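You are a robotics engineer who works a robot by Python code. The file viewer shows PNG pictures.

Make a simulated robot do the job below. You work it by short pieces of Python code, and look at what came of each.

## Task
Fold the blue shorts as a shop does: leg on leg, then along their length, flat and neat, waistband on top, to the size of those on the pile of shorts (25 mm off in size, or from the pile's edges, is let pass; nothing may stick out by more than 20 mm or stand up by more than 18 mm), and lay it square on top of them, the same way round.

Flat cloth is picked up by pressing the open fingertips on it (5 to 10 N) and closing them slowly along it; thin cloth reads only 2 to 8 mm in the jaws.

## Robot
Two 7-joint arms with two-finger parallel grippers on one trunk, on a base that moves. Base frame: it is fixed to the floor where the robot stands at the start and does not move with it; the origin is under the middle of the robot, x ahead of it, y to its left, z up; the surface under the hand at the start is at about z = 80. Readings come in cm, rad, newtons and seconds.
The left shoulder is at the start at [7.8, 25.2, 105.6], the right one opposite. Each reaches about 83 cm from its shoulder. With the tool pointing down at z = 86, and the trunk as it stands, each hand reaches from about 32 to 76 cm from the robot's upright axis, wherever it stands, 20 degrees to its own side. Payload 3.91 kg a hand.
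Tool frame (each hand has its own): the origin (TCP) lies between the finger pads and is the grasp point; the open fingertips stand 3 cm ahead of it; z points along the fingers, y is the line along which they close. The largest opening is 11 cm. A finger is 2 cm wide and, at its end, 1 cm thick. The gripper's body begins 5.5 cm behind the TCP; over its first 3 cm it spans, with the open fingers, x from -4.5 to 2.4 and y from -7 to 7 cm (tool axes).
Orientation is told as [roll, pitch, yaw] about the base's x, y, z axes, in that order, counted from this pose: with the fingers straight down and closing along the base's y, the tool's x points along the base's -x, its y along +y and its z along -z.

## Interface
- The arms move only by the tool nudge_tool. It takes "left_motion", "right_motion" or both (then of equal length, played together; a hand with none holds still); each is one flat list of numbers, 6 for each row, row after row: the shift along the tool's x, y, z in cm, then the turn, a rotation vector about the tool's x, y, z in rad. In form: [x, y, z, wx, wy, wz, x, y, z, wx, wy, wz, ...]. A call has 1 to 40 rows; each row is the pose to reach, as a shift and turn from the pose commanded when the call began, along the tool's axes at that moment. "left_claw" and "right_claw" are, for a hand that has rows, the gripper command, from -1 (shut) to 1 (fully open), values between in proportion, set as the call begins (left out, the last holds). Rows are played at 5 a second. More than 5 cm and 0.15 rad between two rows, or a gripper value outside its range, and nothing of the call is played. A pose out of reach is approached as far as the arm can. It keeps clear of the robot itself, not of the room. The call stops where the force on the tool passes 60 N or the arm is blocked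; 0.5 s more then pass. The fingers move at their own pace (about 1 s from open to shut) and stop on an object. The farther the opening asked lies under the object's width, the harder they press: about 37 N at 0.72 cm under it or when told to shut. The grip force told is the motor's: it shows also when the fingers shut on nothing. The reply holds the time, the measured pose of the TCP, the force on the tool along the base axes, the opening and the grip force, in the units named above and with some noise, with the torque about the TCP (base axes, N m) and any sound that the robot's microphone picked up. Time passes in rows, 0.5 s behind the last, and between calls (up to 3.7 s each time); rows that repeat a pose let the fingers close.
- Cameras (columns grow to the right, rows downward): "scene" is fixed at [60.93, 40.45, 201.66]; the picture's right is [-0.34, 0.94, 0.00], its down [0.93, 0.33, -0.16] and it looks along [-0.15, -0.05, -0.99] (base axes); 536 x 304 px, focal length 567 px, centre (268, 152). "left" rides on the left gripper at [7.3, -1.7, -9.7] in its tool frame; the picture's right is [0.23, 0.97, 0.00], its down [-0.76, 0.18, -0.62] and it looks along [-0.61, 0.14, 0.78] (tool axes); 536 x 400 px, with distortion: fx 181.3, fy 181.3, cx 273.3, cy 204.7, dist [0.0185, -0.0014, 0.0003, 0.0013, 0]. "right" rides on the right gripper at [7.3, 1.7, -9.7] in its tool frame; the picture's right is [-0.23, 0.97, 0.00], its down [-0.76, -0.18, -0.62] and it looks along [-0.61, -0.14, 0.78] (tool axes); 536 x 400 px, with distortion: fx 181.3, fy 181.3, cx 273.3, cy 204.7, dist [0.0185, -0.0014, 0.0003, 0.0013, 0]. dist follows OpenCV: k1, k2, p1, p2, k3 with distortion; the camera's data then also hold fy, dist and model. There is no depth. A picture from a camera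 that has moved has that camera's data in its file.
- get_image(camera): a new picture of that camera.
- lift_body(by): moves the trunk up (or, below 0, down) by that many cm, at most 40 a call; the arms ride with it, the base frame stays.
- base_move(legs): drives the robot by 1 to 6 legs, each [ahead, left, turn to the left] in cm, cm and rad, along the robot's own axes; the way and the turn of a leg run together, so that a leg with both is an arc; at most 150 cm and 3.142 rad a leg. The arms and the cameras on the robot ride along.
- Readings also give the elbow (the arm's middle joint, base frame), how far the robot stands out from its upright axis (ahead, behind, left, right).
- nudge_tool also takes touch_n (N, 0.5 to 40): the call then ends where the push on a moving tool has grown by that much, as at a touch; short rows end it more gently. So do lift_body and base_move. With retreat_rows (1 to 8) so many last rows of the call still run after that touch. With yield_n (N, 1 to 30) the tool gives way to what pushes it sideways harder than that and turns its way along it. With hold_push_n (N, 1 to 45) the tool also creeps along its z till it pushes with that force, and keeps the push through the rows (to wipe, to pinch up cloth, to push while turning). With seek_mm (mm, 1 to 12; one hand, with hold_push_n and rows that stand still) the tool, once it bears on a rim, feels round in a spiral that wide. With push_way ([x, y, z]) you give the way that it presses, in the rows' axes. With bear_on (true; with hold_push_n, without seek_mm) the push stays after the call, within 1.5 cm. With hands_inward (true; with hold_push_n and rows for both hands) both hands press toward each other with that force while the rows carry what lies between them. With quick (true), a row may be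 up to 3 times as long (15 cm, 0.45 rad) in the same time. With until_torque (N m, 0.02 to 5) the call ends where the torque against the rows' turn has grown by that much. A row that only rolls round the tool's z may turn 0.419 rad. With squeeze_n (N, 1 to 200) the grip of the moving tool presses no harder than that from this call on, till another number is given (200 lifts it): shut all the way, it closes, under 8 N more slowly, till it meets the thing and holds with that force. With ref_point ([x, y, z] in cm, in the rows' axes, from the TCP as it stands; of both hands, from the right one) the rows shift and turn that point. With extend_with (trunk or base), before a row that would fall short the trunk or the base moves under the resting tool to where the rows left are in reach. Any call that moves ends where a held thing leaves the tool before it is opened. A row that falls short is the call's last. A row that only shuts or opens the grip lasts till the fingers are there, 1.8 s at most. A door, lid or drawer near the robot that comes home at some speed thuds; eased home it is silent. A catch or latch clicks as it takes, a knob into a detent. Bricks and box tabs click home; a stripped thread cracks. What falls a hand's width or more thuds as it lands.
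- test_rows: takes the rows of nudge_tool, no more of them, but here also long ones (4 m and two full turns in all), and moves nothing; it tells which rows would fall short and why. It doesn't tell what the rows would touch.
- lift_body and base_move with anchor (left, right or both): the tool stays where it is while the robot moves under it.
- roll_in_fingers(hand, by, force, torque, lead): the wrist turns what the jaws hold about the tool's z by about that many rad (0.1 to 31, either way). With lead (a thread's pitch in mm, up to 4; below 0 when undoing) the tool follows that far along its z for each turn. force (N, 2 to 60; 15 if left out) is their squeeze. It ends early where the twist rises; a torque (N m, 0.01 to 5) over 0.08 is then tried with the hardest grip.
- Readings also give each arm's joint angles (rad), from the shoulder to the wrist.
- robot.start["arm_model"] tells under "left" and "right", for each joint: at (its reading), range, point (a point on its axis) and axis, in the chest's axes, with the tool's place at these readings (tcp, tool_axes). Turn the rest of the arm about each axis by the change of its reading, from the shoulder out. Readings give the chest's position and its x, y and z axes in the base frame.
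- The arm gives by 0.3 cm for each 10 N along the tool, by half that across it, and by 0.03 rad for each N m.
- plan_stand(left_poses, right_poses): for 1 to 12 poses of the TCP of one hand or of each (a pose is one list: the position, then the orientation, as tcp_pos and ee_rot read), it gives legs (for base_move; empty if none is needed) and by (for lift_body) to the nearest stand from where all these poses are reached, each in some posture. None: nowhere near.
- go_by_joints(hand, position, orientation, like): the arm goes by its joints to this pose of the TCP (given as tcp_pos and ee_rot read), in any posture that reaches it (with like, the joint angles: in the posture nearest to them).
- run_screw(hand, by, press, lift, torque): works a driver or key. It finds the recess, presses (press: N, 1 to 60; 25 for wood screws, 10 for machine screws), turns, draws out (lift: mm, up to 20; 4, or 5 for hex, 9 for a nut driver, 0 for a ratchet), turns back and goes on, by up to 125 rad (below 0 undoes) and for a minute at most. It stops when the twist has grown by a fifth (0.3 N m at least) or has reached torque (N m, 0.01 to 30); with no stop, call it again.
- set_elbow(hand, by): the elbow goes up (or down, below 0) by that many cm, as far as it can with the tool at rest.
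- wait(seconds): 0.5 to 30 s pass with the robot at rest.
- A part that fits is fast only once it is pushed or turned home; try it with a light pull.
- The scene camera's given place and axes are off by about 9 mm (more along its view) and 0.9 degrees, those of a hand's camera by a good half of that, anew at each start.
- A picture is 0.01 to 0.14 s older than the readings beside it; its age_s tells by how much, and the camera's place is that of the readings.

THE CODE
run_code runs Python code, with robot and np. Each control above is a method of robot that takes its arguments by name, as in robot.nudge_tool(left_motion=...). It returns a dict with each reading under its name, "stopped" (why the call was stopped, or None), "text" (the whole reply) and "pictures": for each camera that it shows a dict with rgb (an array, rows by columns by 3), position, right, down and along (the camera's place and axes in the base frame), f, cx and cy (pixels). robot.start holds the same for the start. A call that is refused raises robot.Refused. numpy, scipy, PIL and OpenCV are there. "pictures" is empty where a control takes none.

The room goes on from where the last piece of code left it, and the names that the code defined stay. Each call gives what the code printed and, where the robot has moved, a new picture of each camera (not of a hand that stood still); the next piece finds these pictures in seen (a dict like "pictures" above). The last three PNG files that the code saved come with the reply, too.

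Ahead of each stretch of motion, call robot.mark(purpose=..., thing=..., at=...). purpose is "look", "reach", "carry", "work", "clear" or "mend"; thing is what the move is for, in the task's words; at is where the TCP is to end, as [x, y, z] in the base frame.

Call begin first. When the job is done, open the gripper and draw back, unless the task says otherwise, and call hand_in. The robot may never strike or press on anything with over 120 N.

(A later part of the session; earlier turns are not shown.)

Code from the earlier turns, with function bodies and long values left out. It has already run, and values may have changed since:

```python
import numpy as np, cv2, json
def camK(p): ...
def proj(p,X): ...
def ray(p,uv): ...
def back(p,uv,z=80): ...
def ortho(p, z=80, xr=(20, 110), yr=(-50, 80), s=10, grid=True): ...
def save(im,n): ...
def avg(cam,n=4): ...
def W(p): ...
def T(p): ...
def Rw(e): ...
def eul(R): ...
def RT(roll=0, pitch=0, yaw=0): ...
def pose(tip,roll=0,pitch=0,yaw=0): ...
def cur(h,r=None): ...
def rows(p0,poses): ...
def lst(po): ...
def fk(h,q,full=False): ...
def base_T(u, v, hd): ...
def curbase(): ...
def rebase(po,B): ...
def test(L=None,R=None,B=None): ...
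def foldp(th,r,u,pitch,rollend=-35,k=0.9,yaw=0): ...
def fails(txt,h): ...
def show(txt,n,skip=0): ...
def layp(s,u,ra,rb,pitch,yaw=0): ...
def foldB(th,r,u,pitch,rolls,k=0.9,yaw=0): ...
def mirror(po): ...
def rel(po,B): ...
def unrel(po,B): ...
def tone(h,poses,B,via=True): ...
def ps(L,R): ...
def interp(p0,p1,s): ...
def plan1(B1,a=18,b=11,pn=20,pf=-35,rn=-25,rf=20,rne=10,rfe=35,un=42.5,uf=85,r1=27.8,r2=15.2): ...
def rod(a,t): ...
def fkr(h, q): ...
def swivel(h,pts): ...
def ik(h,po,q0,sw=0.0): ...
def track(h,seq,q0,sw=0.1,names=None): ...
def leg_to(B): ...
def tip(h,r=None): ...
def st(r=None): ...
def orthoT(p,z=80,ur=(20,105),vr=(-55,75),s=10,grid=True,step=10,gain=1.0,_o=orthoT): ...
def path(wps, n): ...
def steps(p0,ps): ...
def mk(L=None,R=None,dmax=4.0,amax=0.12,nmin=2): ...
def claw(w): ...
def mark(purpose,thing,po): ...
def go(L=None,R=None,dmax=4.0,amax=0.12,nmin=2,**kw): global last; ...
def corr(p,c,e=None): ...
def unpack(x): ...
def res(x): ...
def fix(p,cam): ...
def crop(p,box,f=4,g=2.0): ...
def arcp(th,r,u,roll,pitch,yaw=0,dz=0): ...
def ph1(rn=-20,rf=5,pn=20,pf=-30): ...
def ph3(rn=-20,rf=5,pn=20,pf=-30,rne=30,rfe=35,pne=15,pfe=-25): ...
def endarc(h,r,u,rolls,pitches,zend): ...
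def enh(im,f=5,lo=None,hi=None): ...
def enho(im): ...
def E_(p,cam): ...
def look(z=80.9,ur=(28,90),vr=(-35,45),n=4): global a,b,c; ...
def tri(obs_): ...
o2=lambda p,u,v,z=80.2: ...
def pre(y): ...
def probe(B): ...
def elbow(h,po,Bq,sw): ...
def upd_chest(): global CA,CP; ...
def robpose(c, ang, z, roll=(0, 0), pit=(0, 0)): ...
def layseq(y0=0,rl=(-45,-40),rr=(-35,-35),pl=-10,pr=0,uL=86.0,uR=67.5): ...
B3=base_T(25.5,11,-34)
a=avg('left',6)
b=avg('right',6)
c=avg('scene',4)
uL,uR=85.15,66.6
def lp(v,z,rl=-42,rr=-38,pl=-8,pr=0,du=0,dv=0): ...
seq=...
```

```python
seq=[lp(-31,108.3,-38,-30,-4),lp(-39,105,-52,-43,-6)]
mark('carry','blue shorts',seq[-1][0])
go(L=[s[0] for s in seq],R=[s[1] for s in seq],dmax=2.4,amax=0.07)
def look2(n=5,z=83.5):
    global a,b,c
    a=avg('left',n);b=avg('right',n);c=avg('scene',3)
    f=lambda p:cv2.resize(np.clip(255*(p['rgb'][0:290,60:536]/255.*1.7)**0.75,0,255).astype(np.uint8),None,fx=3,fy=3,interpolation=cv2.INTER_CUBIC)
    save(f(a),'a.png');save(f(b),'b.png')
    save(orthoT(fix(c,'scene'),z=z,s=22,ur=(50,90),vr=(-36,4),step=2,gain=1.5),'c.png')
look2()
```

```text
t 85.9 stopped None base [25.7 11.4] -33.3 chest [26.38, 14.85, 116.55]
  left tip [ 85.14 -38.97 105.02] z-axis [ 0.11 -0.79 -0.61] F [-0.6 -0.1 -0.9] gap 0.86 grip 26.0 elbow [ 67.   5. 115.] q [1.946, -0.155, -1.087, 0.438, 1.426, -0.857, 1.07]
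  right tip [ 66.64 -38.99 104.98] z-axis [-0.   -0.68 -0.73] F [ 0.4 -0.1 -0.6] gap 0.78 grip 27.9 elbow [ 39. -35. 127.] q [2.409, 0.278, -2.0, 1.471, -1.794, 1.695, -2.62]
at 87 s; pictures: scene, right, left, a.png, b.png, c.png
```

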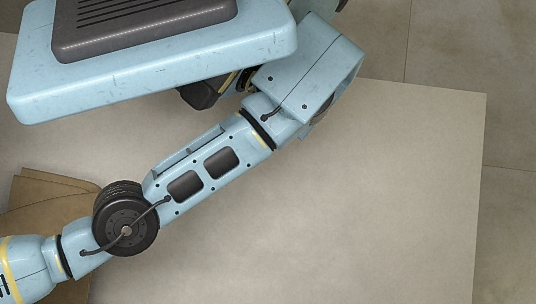

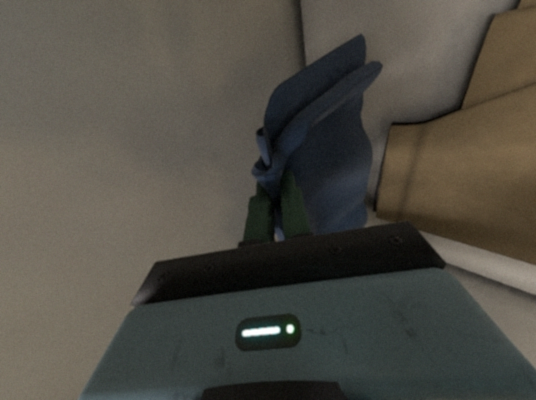

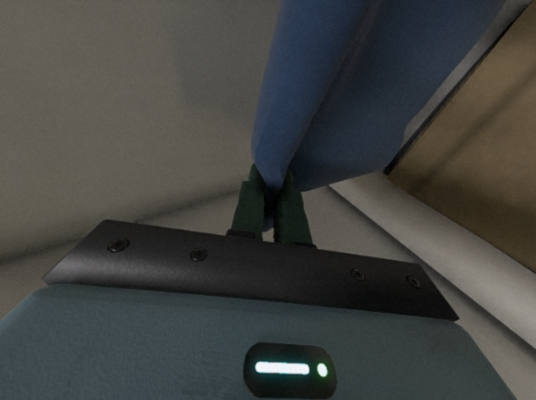

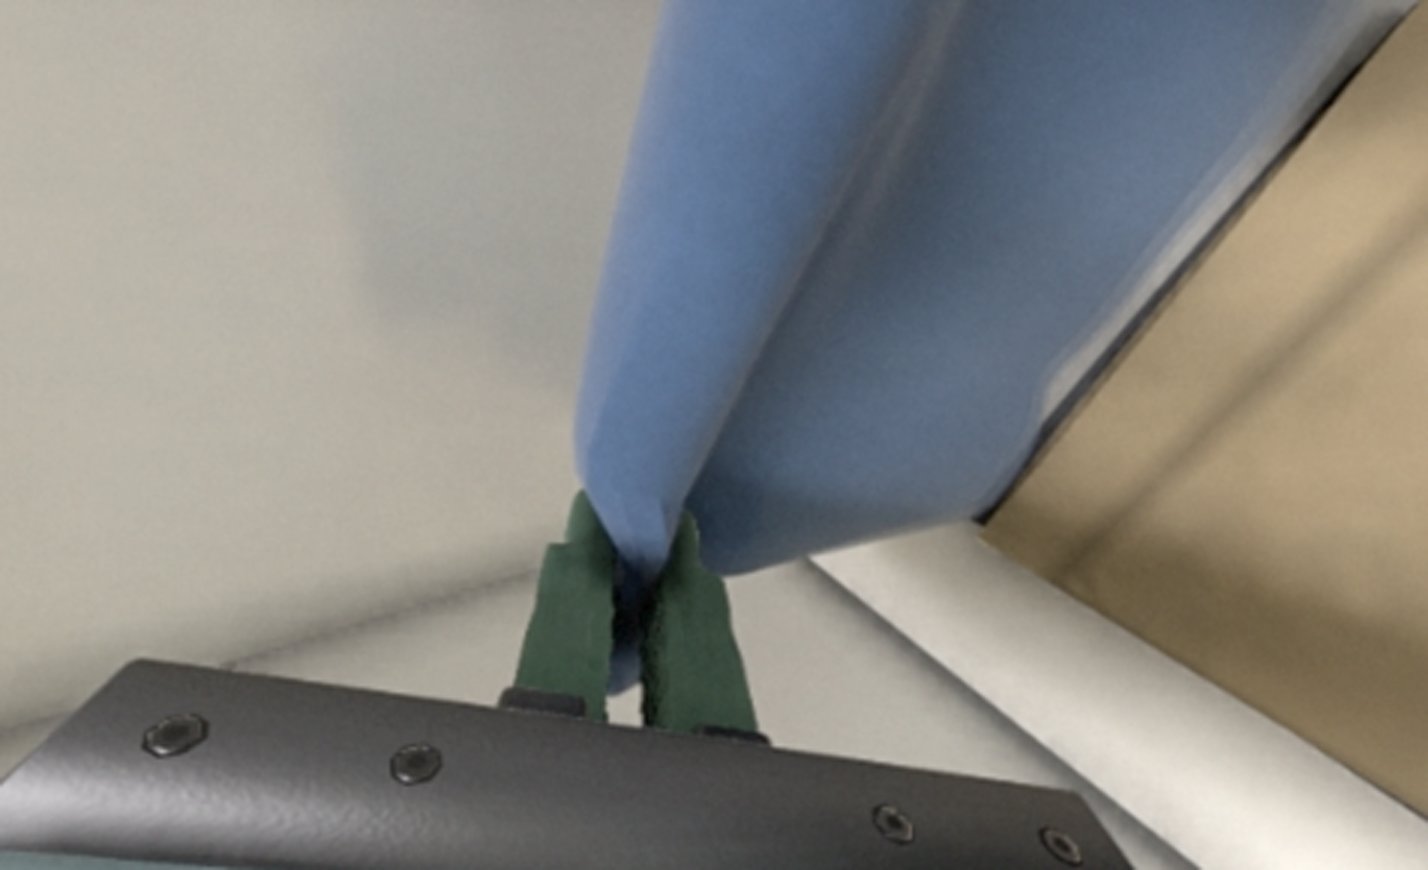

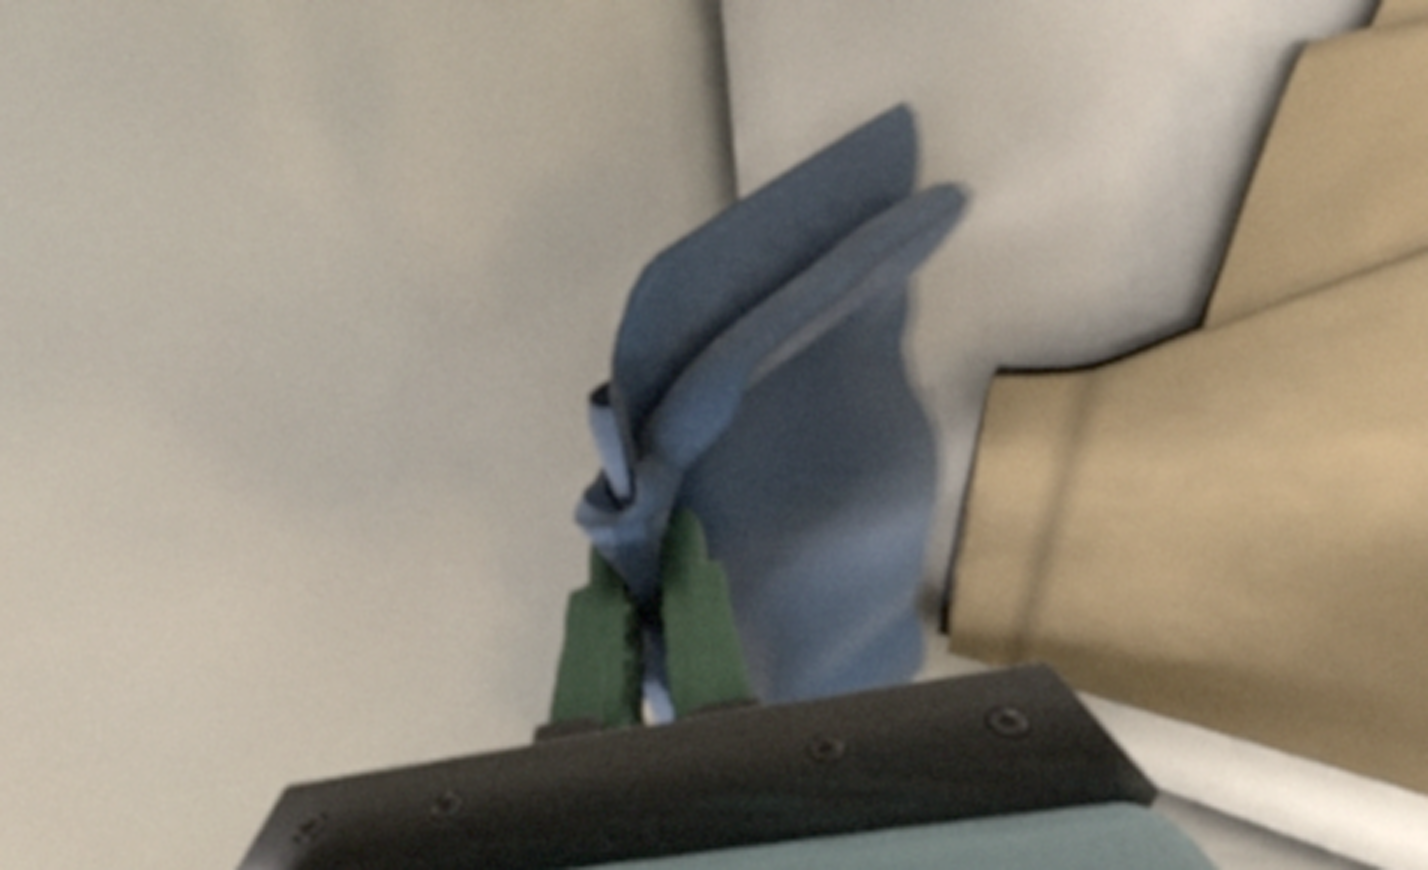

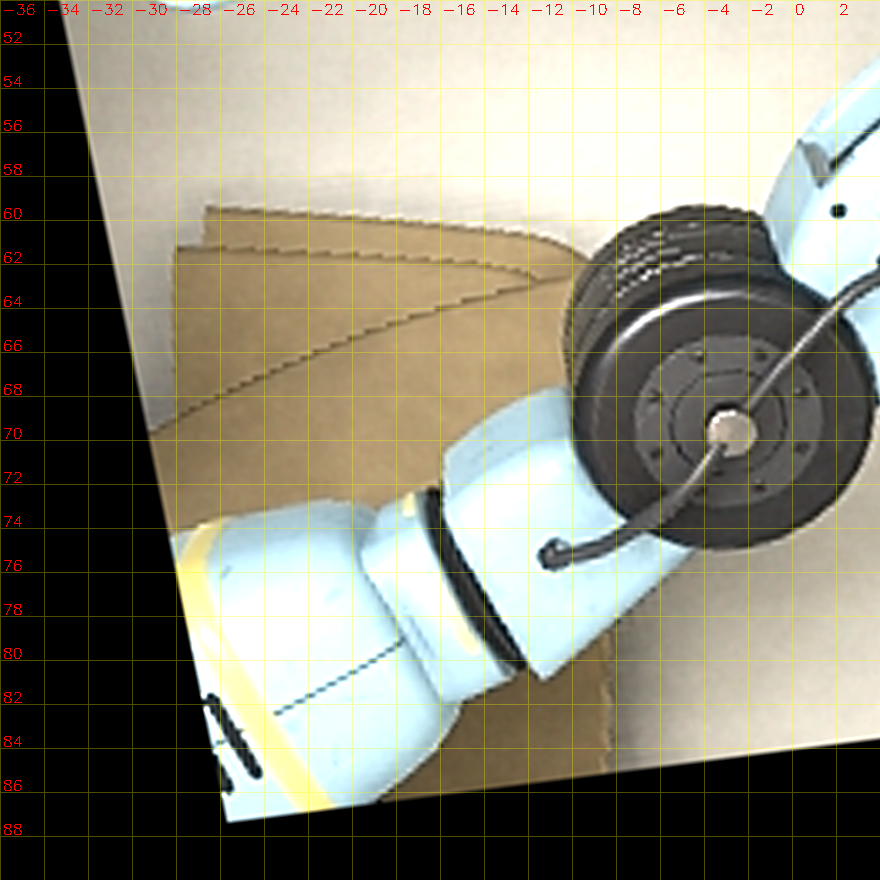

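```python
seq=[lp(-36.6,102.5,-51,-43,-5),lp(-34.5,99.3,-50,-43,-4),lp(-31.5,97.6,-49,-43,-3),lp(-27.5,96.3,-48,-43,-2)]
mark('carry','blue shorts',lp(-13.6,84.8)[0])
go(L=[s[0] for s in seq],R=[s[1] for s in seq],dmax=1.5,amax=0.07)
look2()
```

```text
t 90.7 stopped None base [25.7 11.4] -33.3 chest [26.34, 14.87, 116.65]
  left tip [ 85.09 -27.46  96.26] z-axis [ 0.03 -0.74 -0.67] F [-1.  -0.5 -0.2] gap 0.86 grip 25.8 elbow [ 75.  18. 108.] q [1.726, 0.314, -1.213, 1.148, 1.398, -0.876, 1.306]
  right tip [ 66.58 -27.53  96.22] z-axis [ 0.   -0.69 -0.73] F [ 0.6 -0.4 -0.6] gap 0.78 grip 28.6 elbow [ 44. -31. 123.] q [2.262, 0.068, -2.002, 1.543, -1.798, 1.74, -2.297]
at 91 s; pictures: scene, right, left, a.png, b.png, c.png
```

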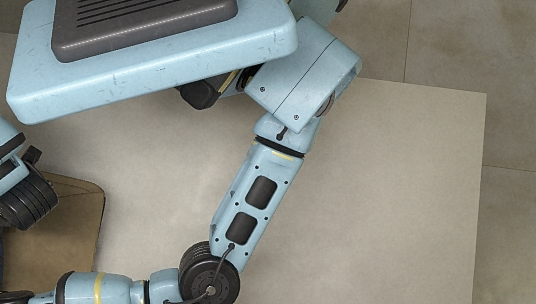

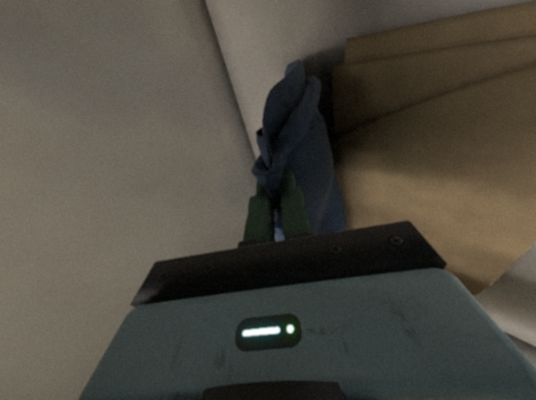

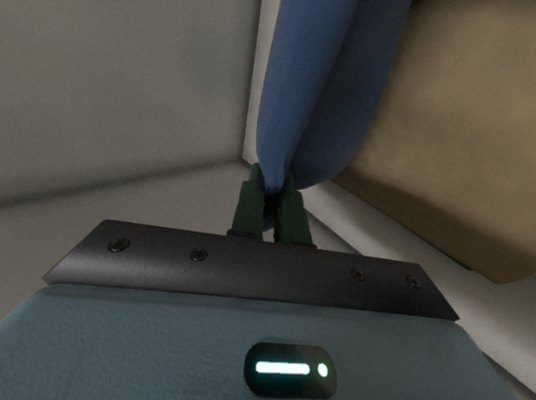

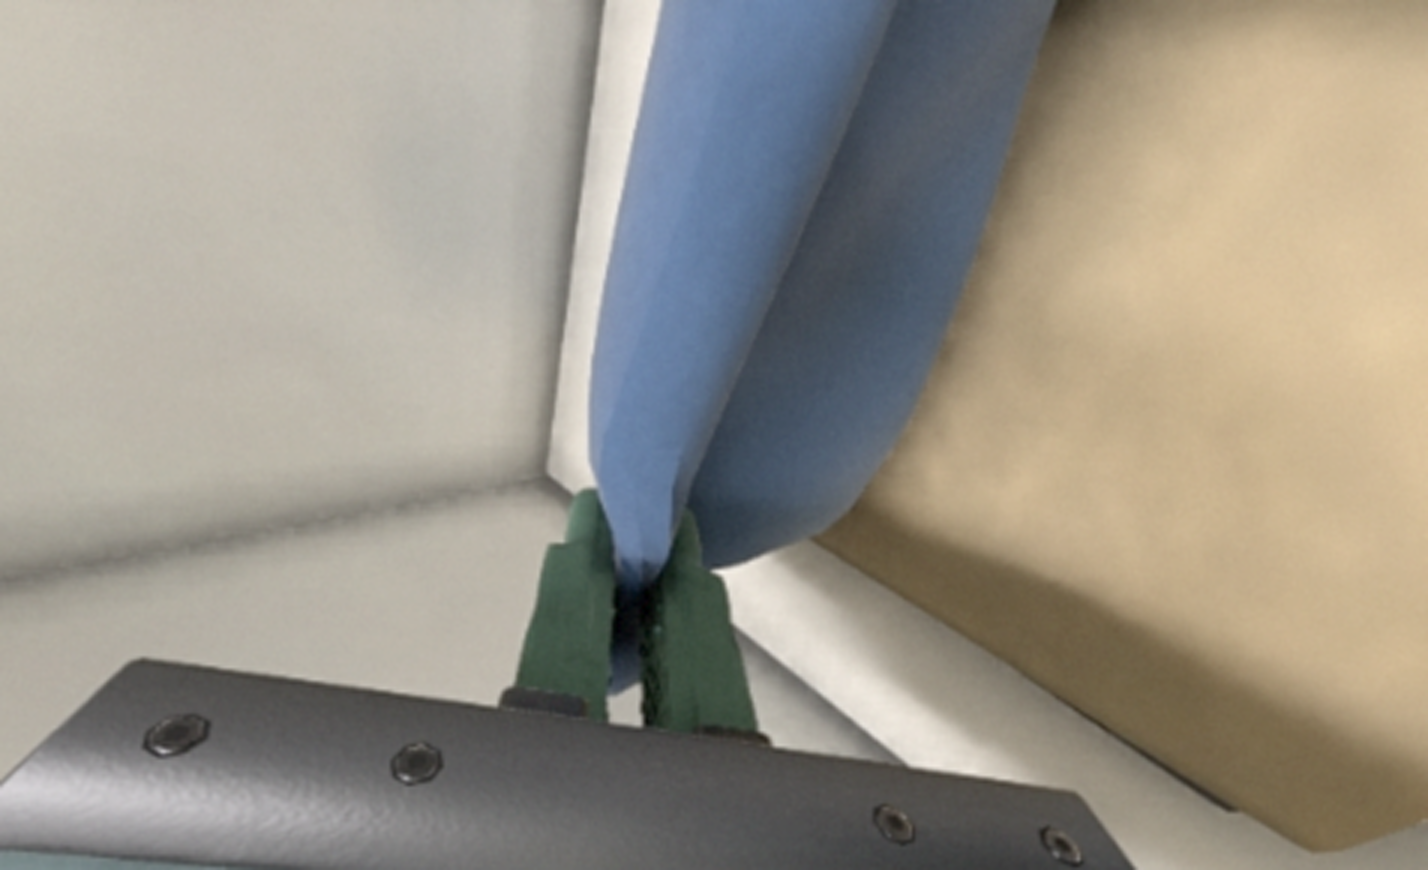

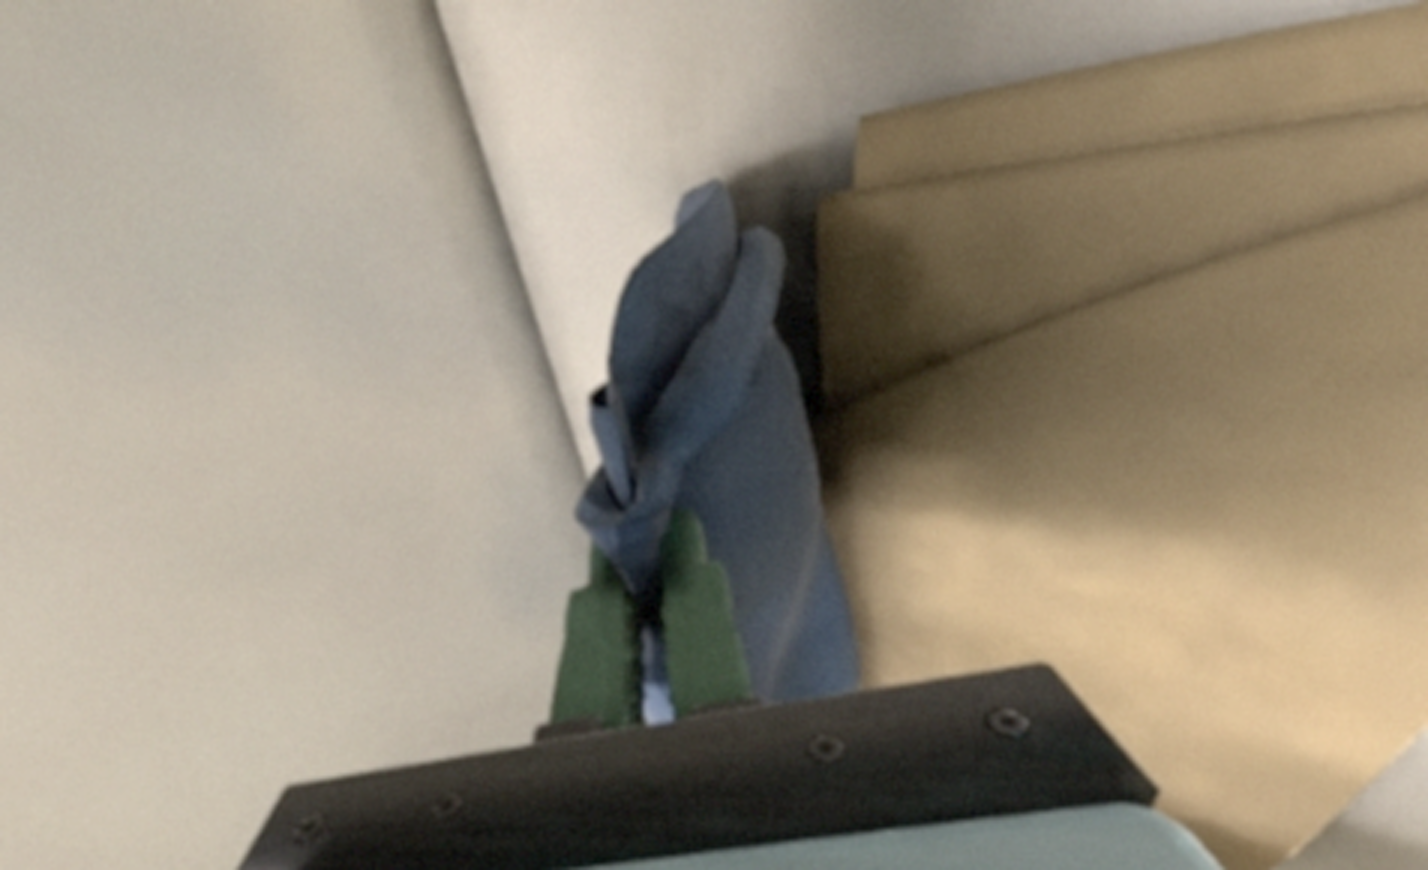

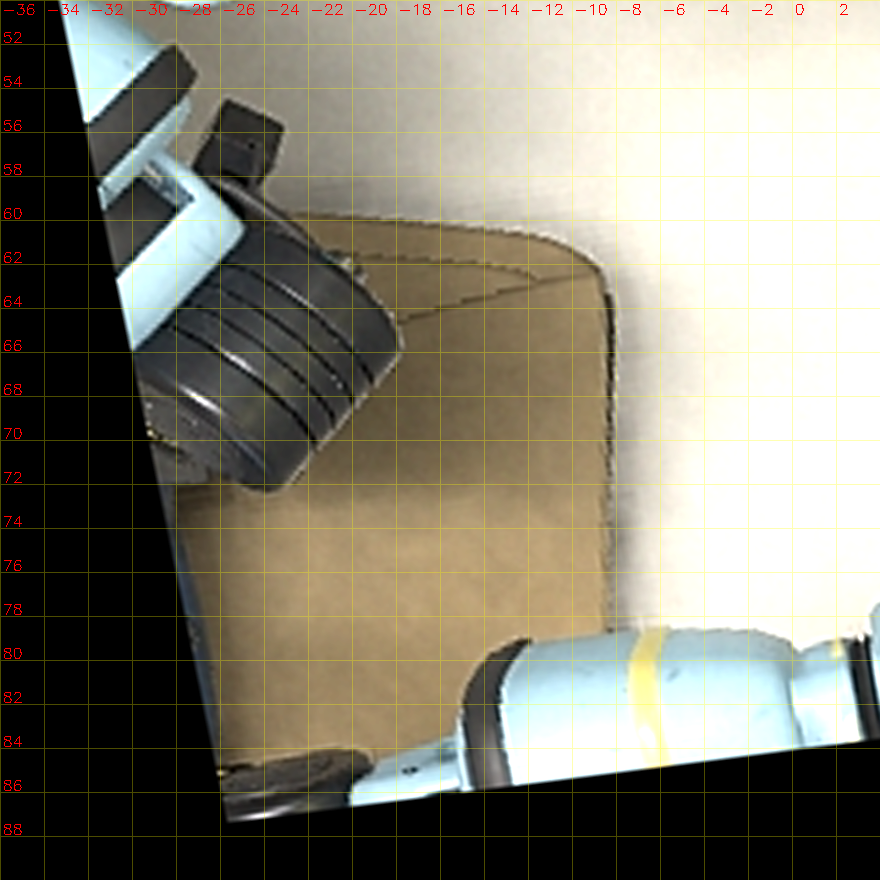

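```python
for rr in (-43,-40,-35,-30):
    seq=[lp(-21,90.8,-46,-42,-1),lp(-16.6,87,-45,(rr-42)/2,0),lp(-13.6,84.8,-44,rr,0)]
    m=mk([s[0] for s in seq],[s[1] for s in seq],1.6,0.07)
    t=robot.test_rows(**m)['text'];print(rr,t)
    if 'every' in t: break
go(L=[s[0] for s in seq],R=[s[1] for s in seq],dmax=1.6,amax=0.07)
look2()
```

```text
-43 every row is in reach
t 94.4 stopped None base [25.7 11.4] -33.3 chest [26.4, 14.83, 116.44]
  left tip [ 85.08 -13.6   84.94] z-axis [-0.   -0.7  -0.72] F [-3.  -1.   0.8] gap 0.86 grip 26.2 elbow [ 75.  31. 103.] q [1.496, 0.668, -1.232, 1.482, 1.412, -0.798, 1.236]
  right tip [ 66.46 -13.66  84.87] z-axis [ 0.   -0.68 -0.73] F [ 2.8 -1.5  0.3] gap 0.78 grip 28.9 elbow [ 49. -20. 115.] q [2.019, -0.283, -2.056, 1.342, -1.817, 1.751, -2.075]
at 94 s; pictures: scene, right, left, a.png, b.png, c.png
```

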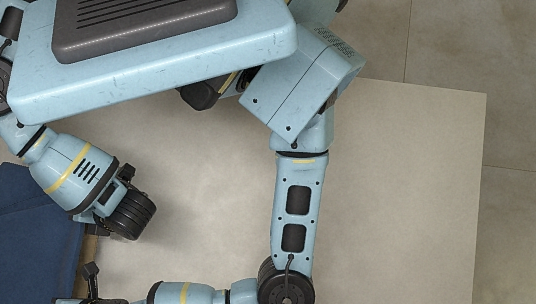

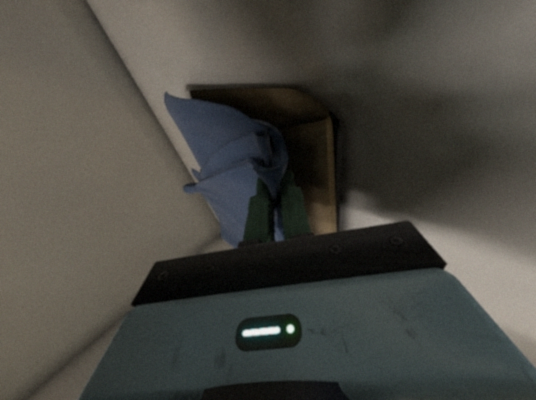

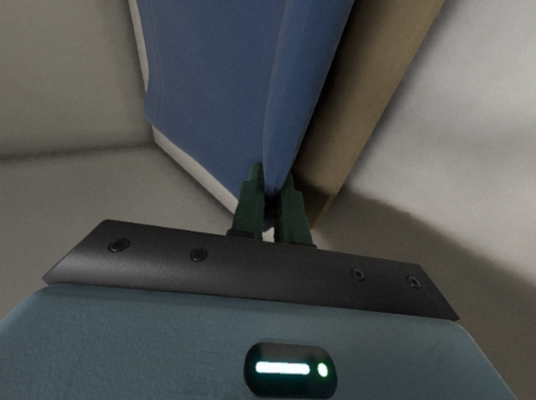

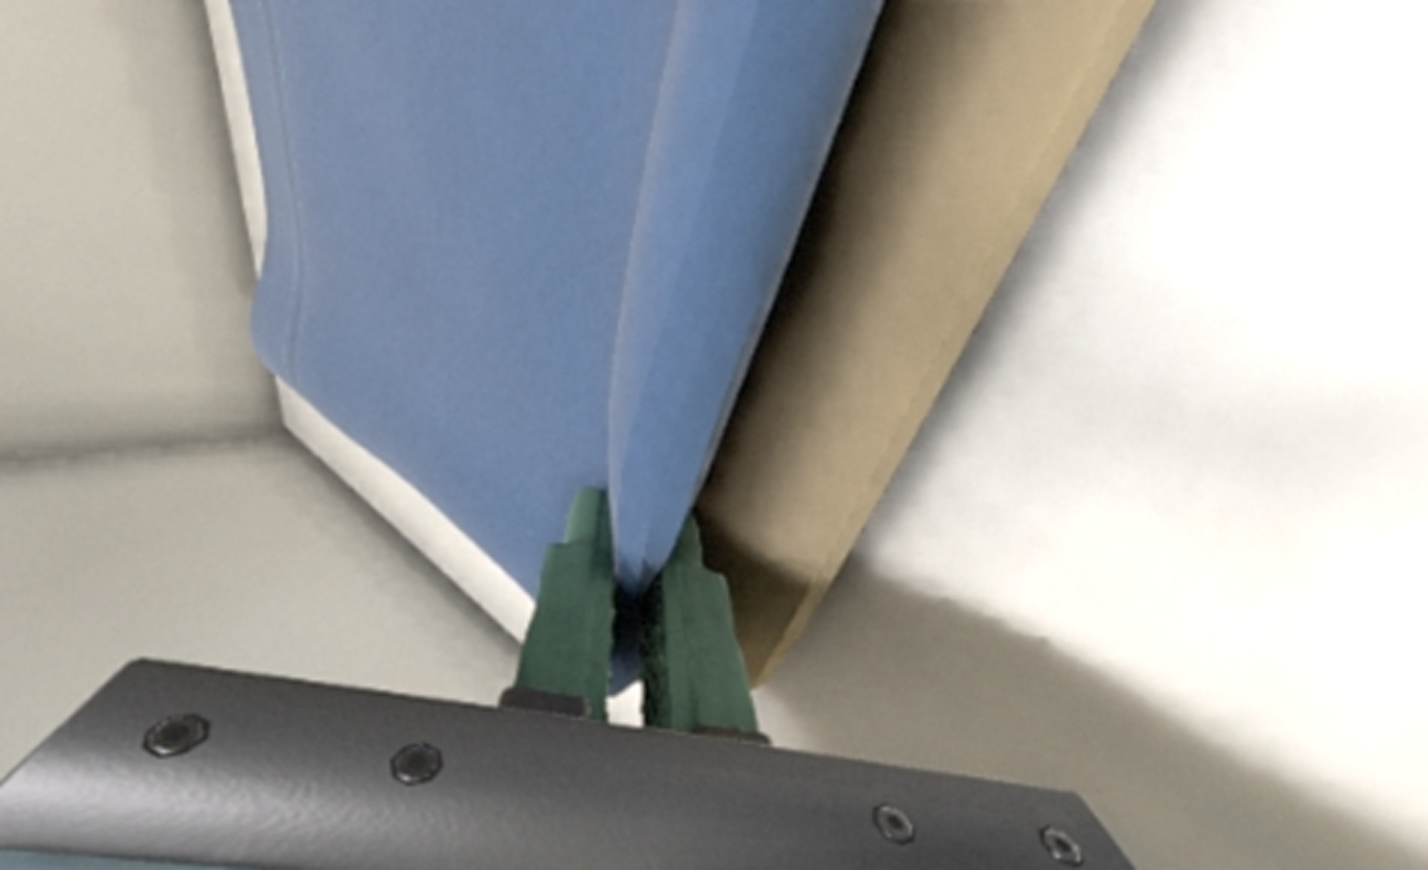

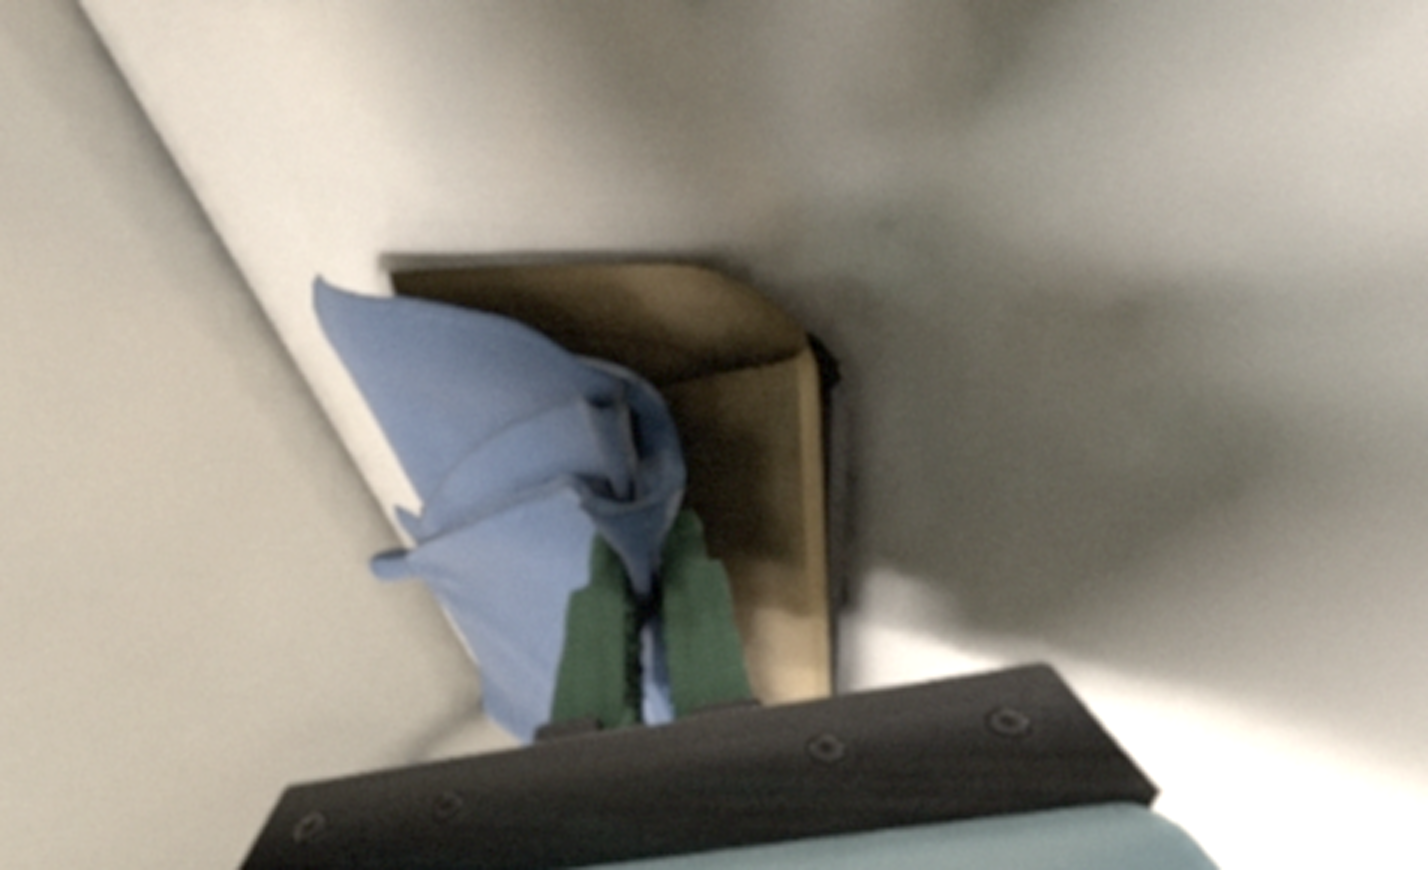

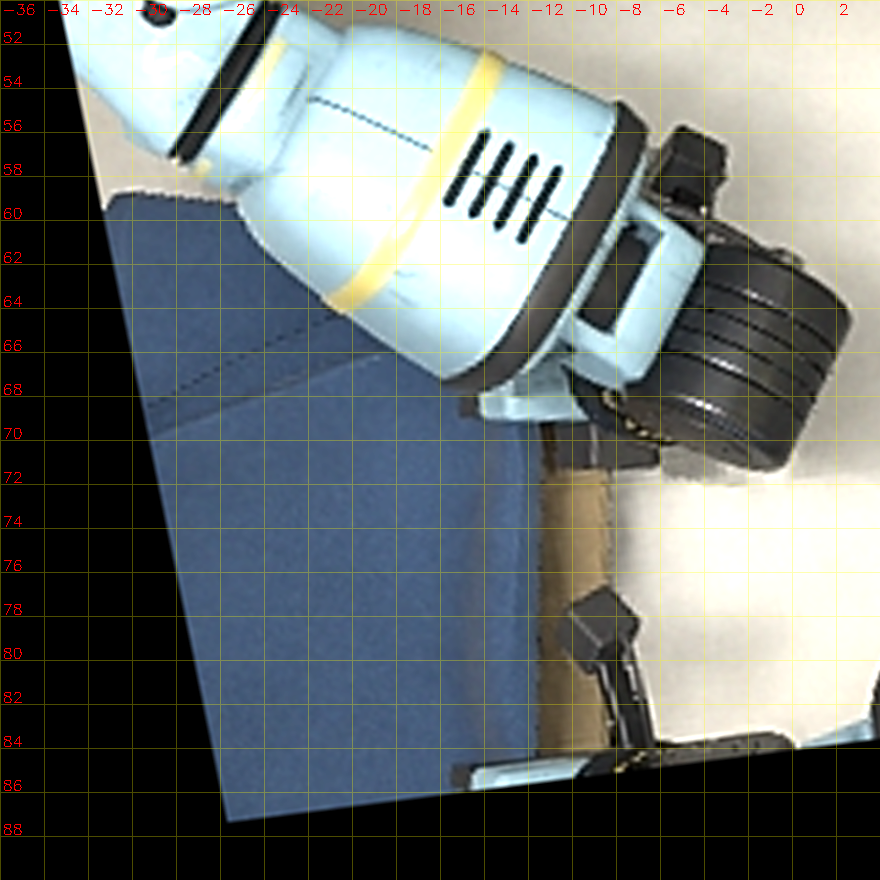

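```python
pileout=np.array([[58.9,-27.9],[60.2,-12.5],[62,-9.5],[89.3,-9.5],[89.6,-36.2],[70.5,-36.2],[70.3,-32.4],[68.6,-29.1],[60.7,-29.1],[60.7,-27.9]])
def over(im,ur,vr,s,poly=pileout):
    pts=np.c_[(poly[:,1]-vr[0])*s,(poly[:,0]-ur[0])*s].round().astype(np.int32)
    return cv2.polylines(im,[pts],True,(255,0,0),1)
ur,vr=(54,98),(-46,0)
save(np.hstack([over(orthoT(fix(p,cam),z=z,s=18,ur=ur,vr=vr,step=2,gain=1.8),ur,vr,18) for p,cam,z in ((a,'left',84),(b,'right',84))]),'a.png')
save(np.hstack([over(orthoT(fix(p,cam),z=z,s=18,ur=ur,vr=vr,step=2,gain=1.8),ur,vr,18) for p,cam,z in ((a,'left',83),(b,'right',83))]),'b.png')
print(T(fix(a,'left')['position']),T(fix(b,'right')['position']))
```

```text
[78.25811516 -5.85328223 95.00392367] [58.28139692 -3.18285679 93.59689332]
at 94 s; pictures: a.png, b.png
```

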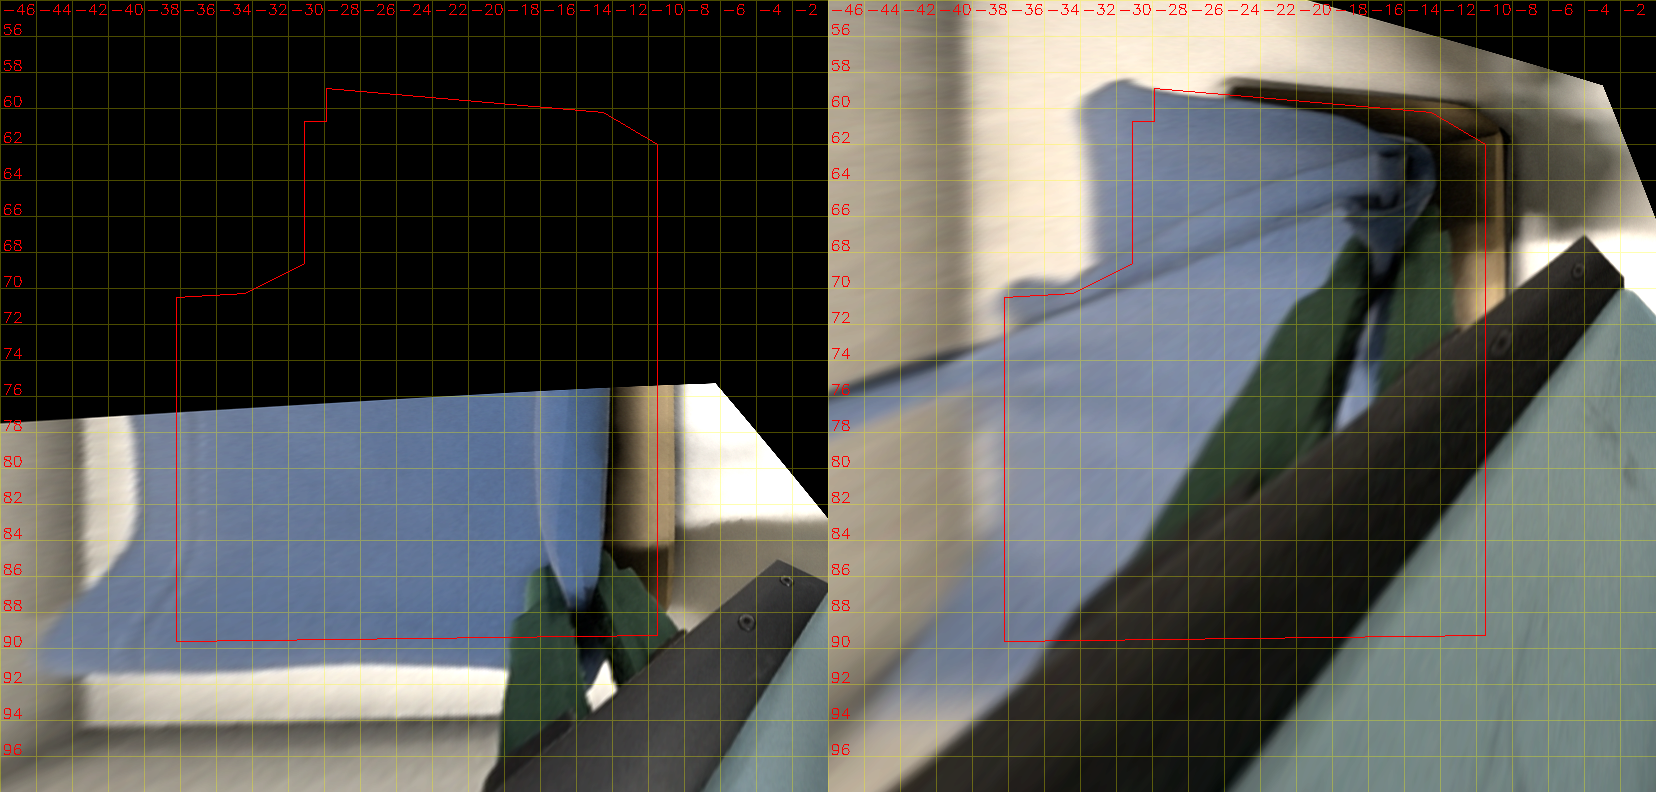

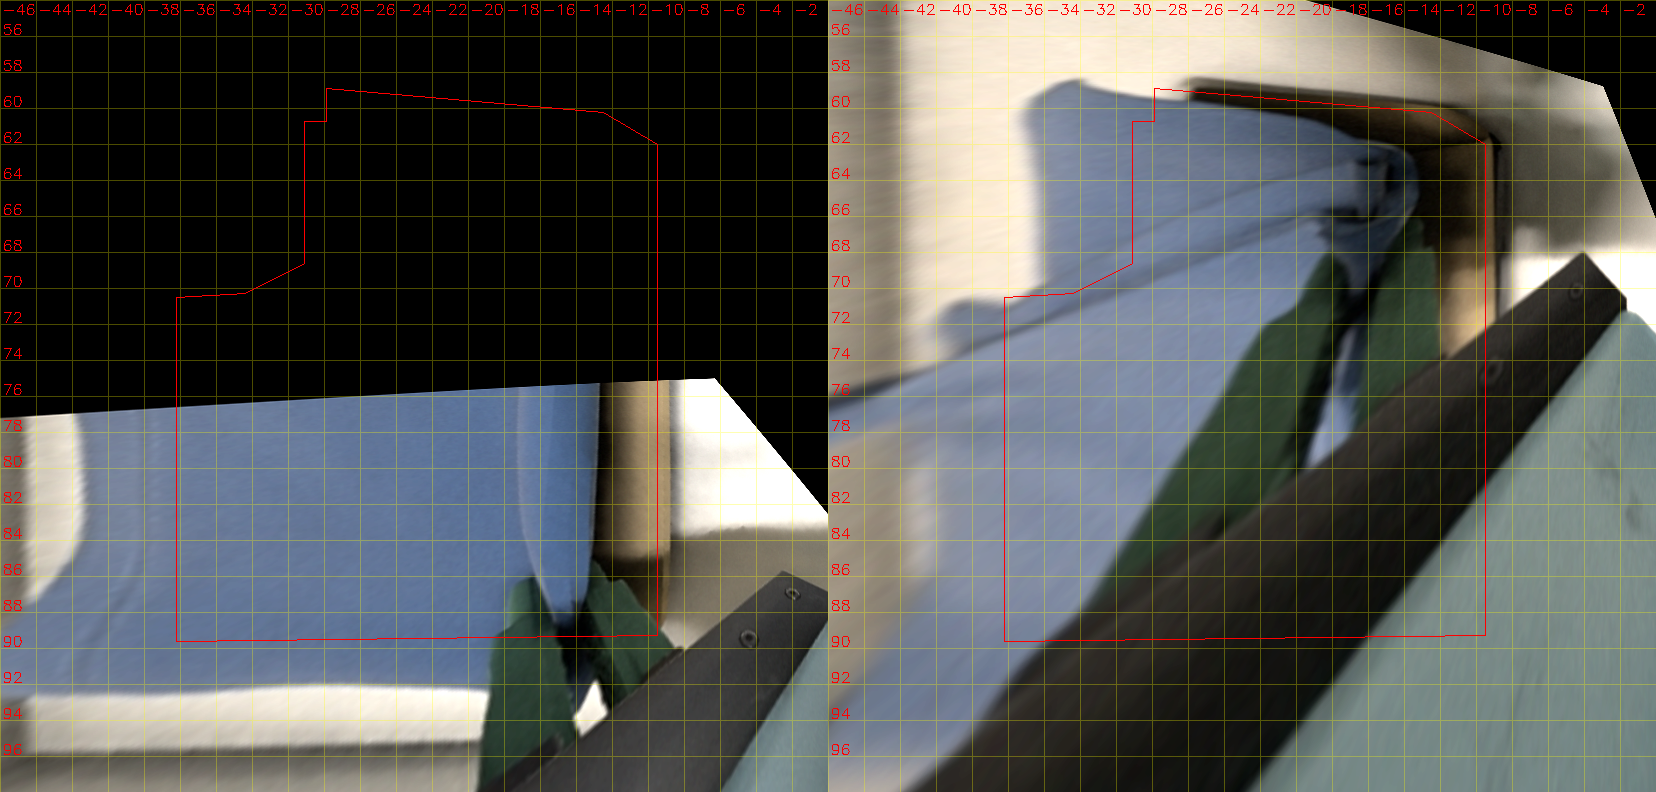

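```python
uL,uR=84.8,66.5
s1=lp(-12.3,84.9,-44,-42,0,0)
go(L=[s1[0]],R=[s1[1]],dmax=0.6)
s2=lp(-12.3,85.4,-44,-41,0,0);s3=lp(-8.2,88.2,-40,-32,0,0);s4=lp(-7,93,-28,-18,0,0)
mark('clear','blue shorts',s4[0])
m=mk([s2[0],s3[0],s4[0]],[s2[1],s3[1],s4[1]],2.0,0.08)
m={k:rows(cur(k.split('_')[0]),[interp(cur(k.split('_')[0]),s2[0 if k[0]=='l' else 1],f) for f in (0.3,0.6,0.9)])+v[6:] for k,v in m.items()}
t=robot.test_rows(**m)['text'];print(t)
assert 'every' in t
last=robot.nudge_tool(**m,left_claw=claw(3.2),right_claw=claw(3.2));st()
look2()
```

```text
t 95.5 stopped None base [25.7 11.4] -33.3 chest [26.39, 14.82, 116.47]
  left tip [ 84.92 -12.29  84.88] z-axis [ 0.   -0.69 -0.72] F [-1.1 -1.3  0.8] gap 0.86 grip 25.9 elbow [ 75.  32. 103.] q [1.484, 0.707, -1.232, 1.524, 1.408, -0.796, 1.239]
  right tip [ 66.48 -12.31  84.89] z-axis [ 0.   -0.67 -0.74] F [ 0.9 -1.2  0.3] gap 0.78 grip 28.4 elbow [ 49. -20. 113.] q [1.958, -0.284, -1.986, 1.323, -1.883, 1.815, -2.089]
every row is in reach
t 98.1 stopped None base [25.7 11.4] -33.3 chest [26.39, 14.86, 116.47]
  left tip [84.79 -6.96 93.04] z-axis [-0.   -0.47 -0.88] F [ 0.2 -0.1 -0.3] gap 3.16 grip 0.1 elbow [ 77.  33. 109.] q [1.723, 0.77, -1.26, 1.637, 1.463, -1.216, 1.395]
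  right tip [66.51 -6.95 93.05] z-axis [ 0.   -0.3  -0.95] F [-0.3 -0.3  0.1] gap 3.16 grip 0.0 elbow [ 48. -25. 117.] q [2.04, -0.133, -1.656, 1.471, -1.689, 1.747, -2.128]
at 98 s; pictures: scene, right, left, a.png, b.png, c.png
```

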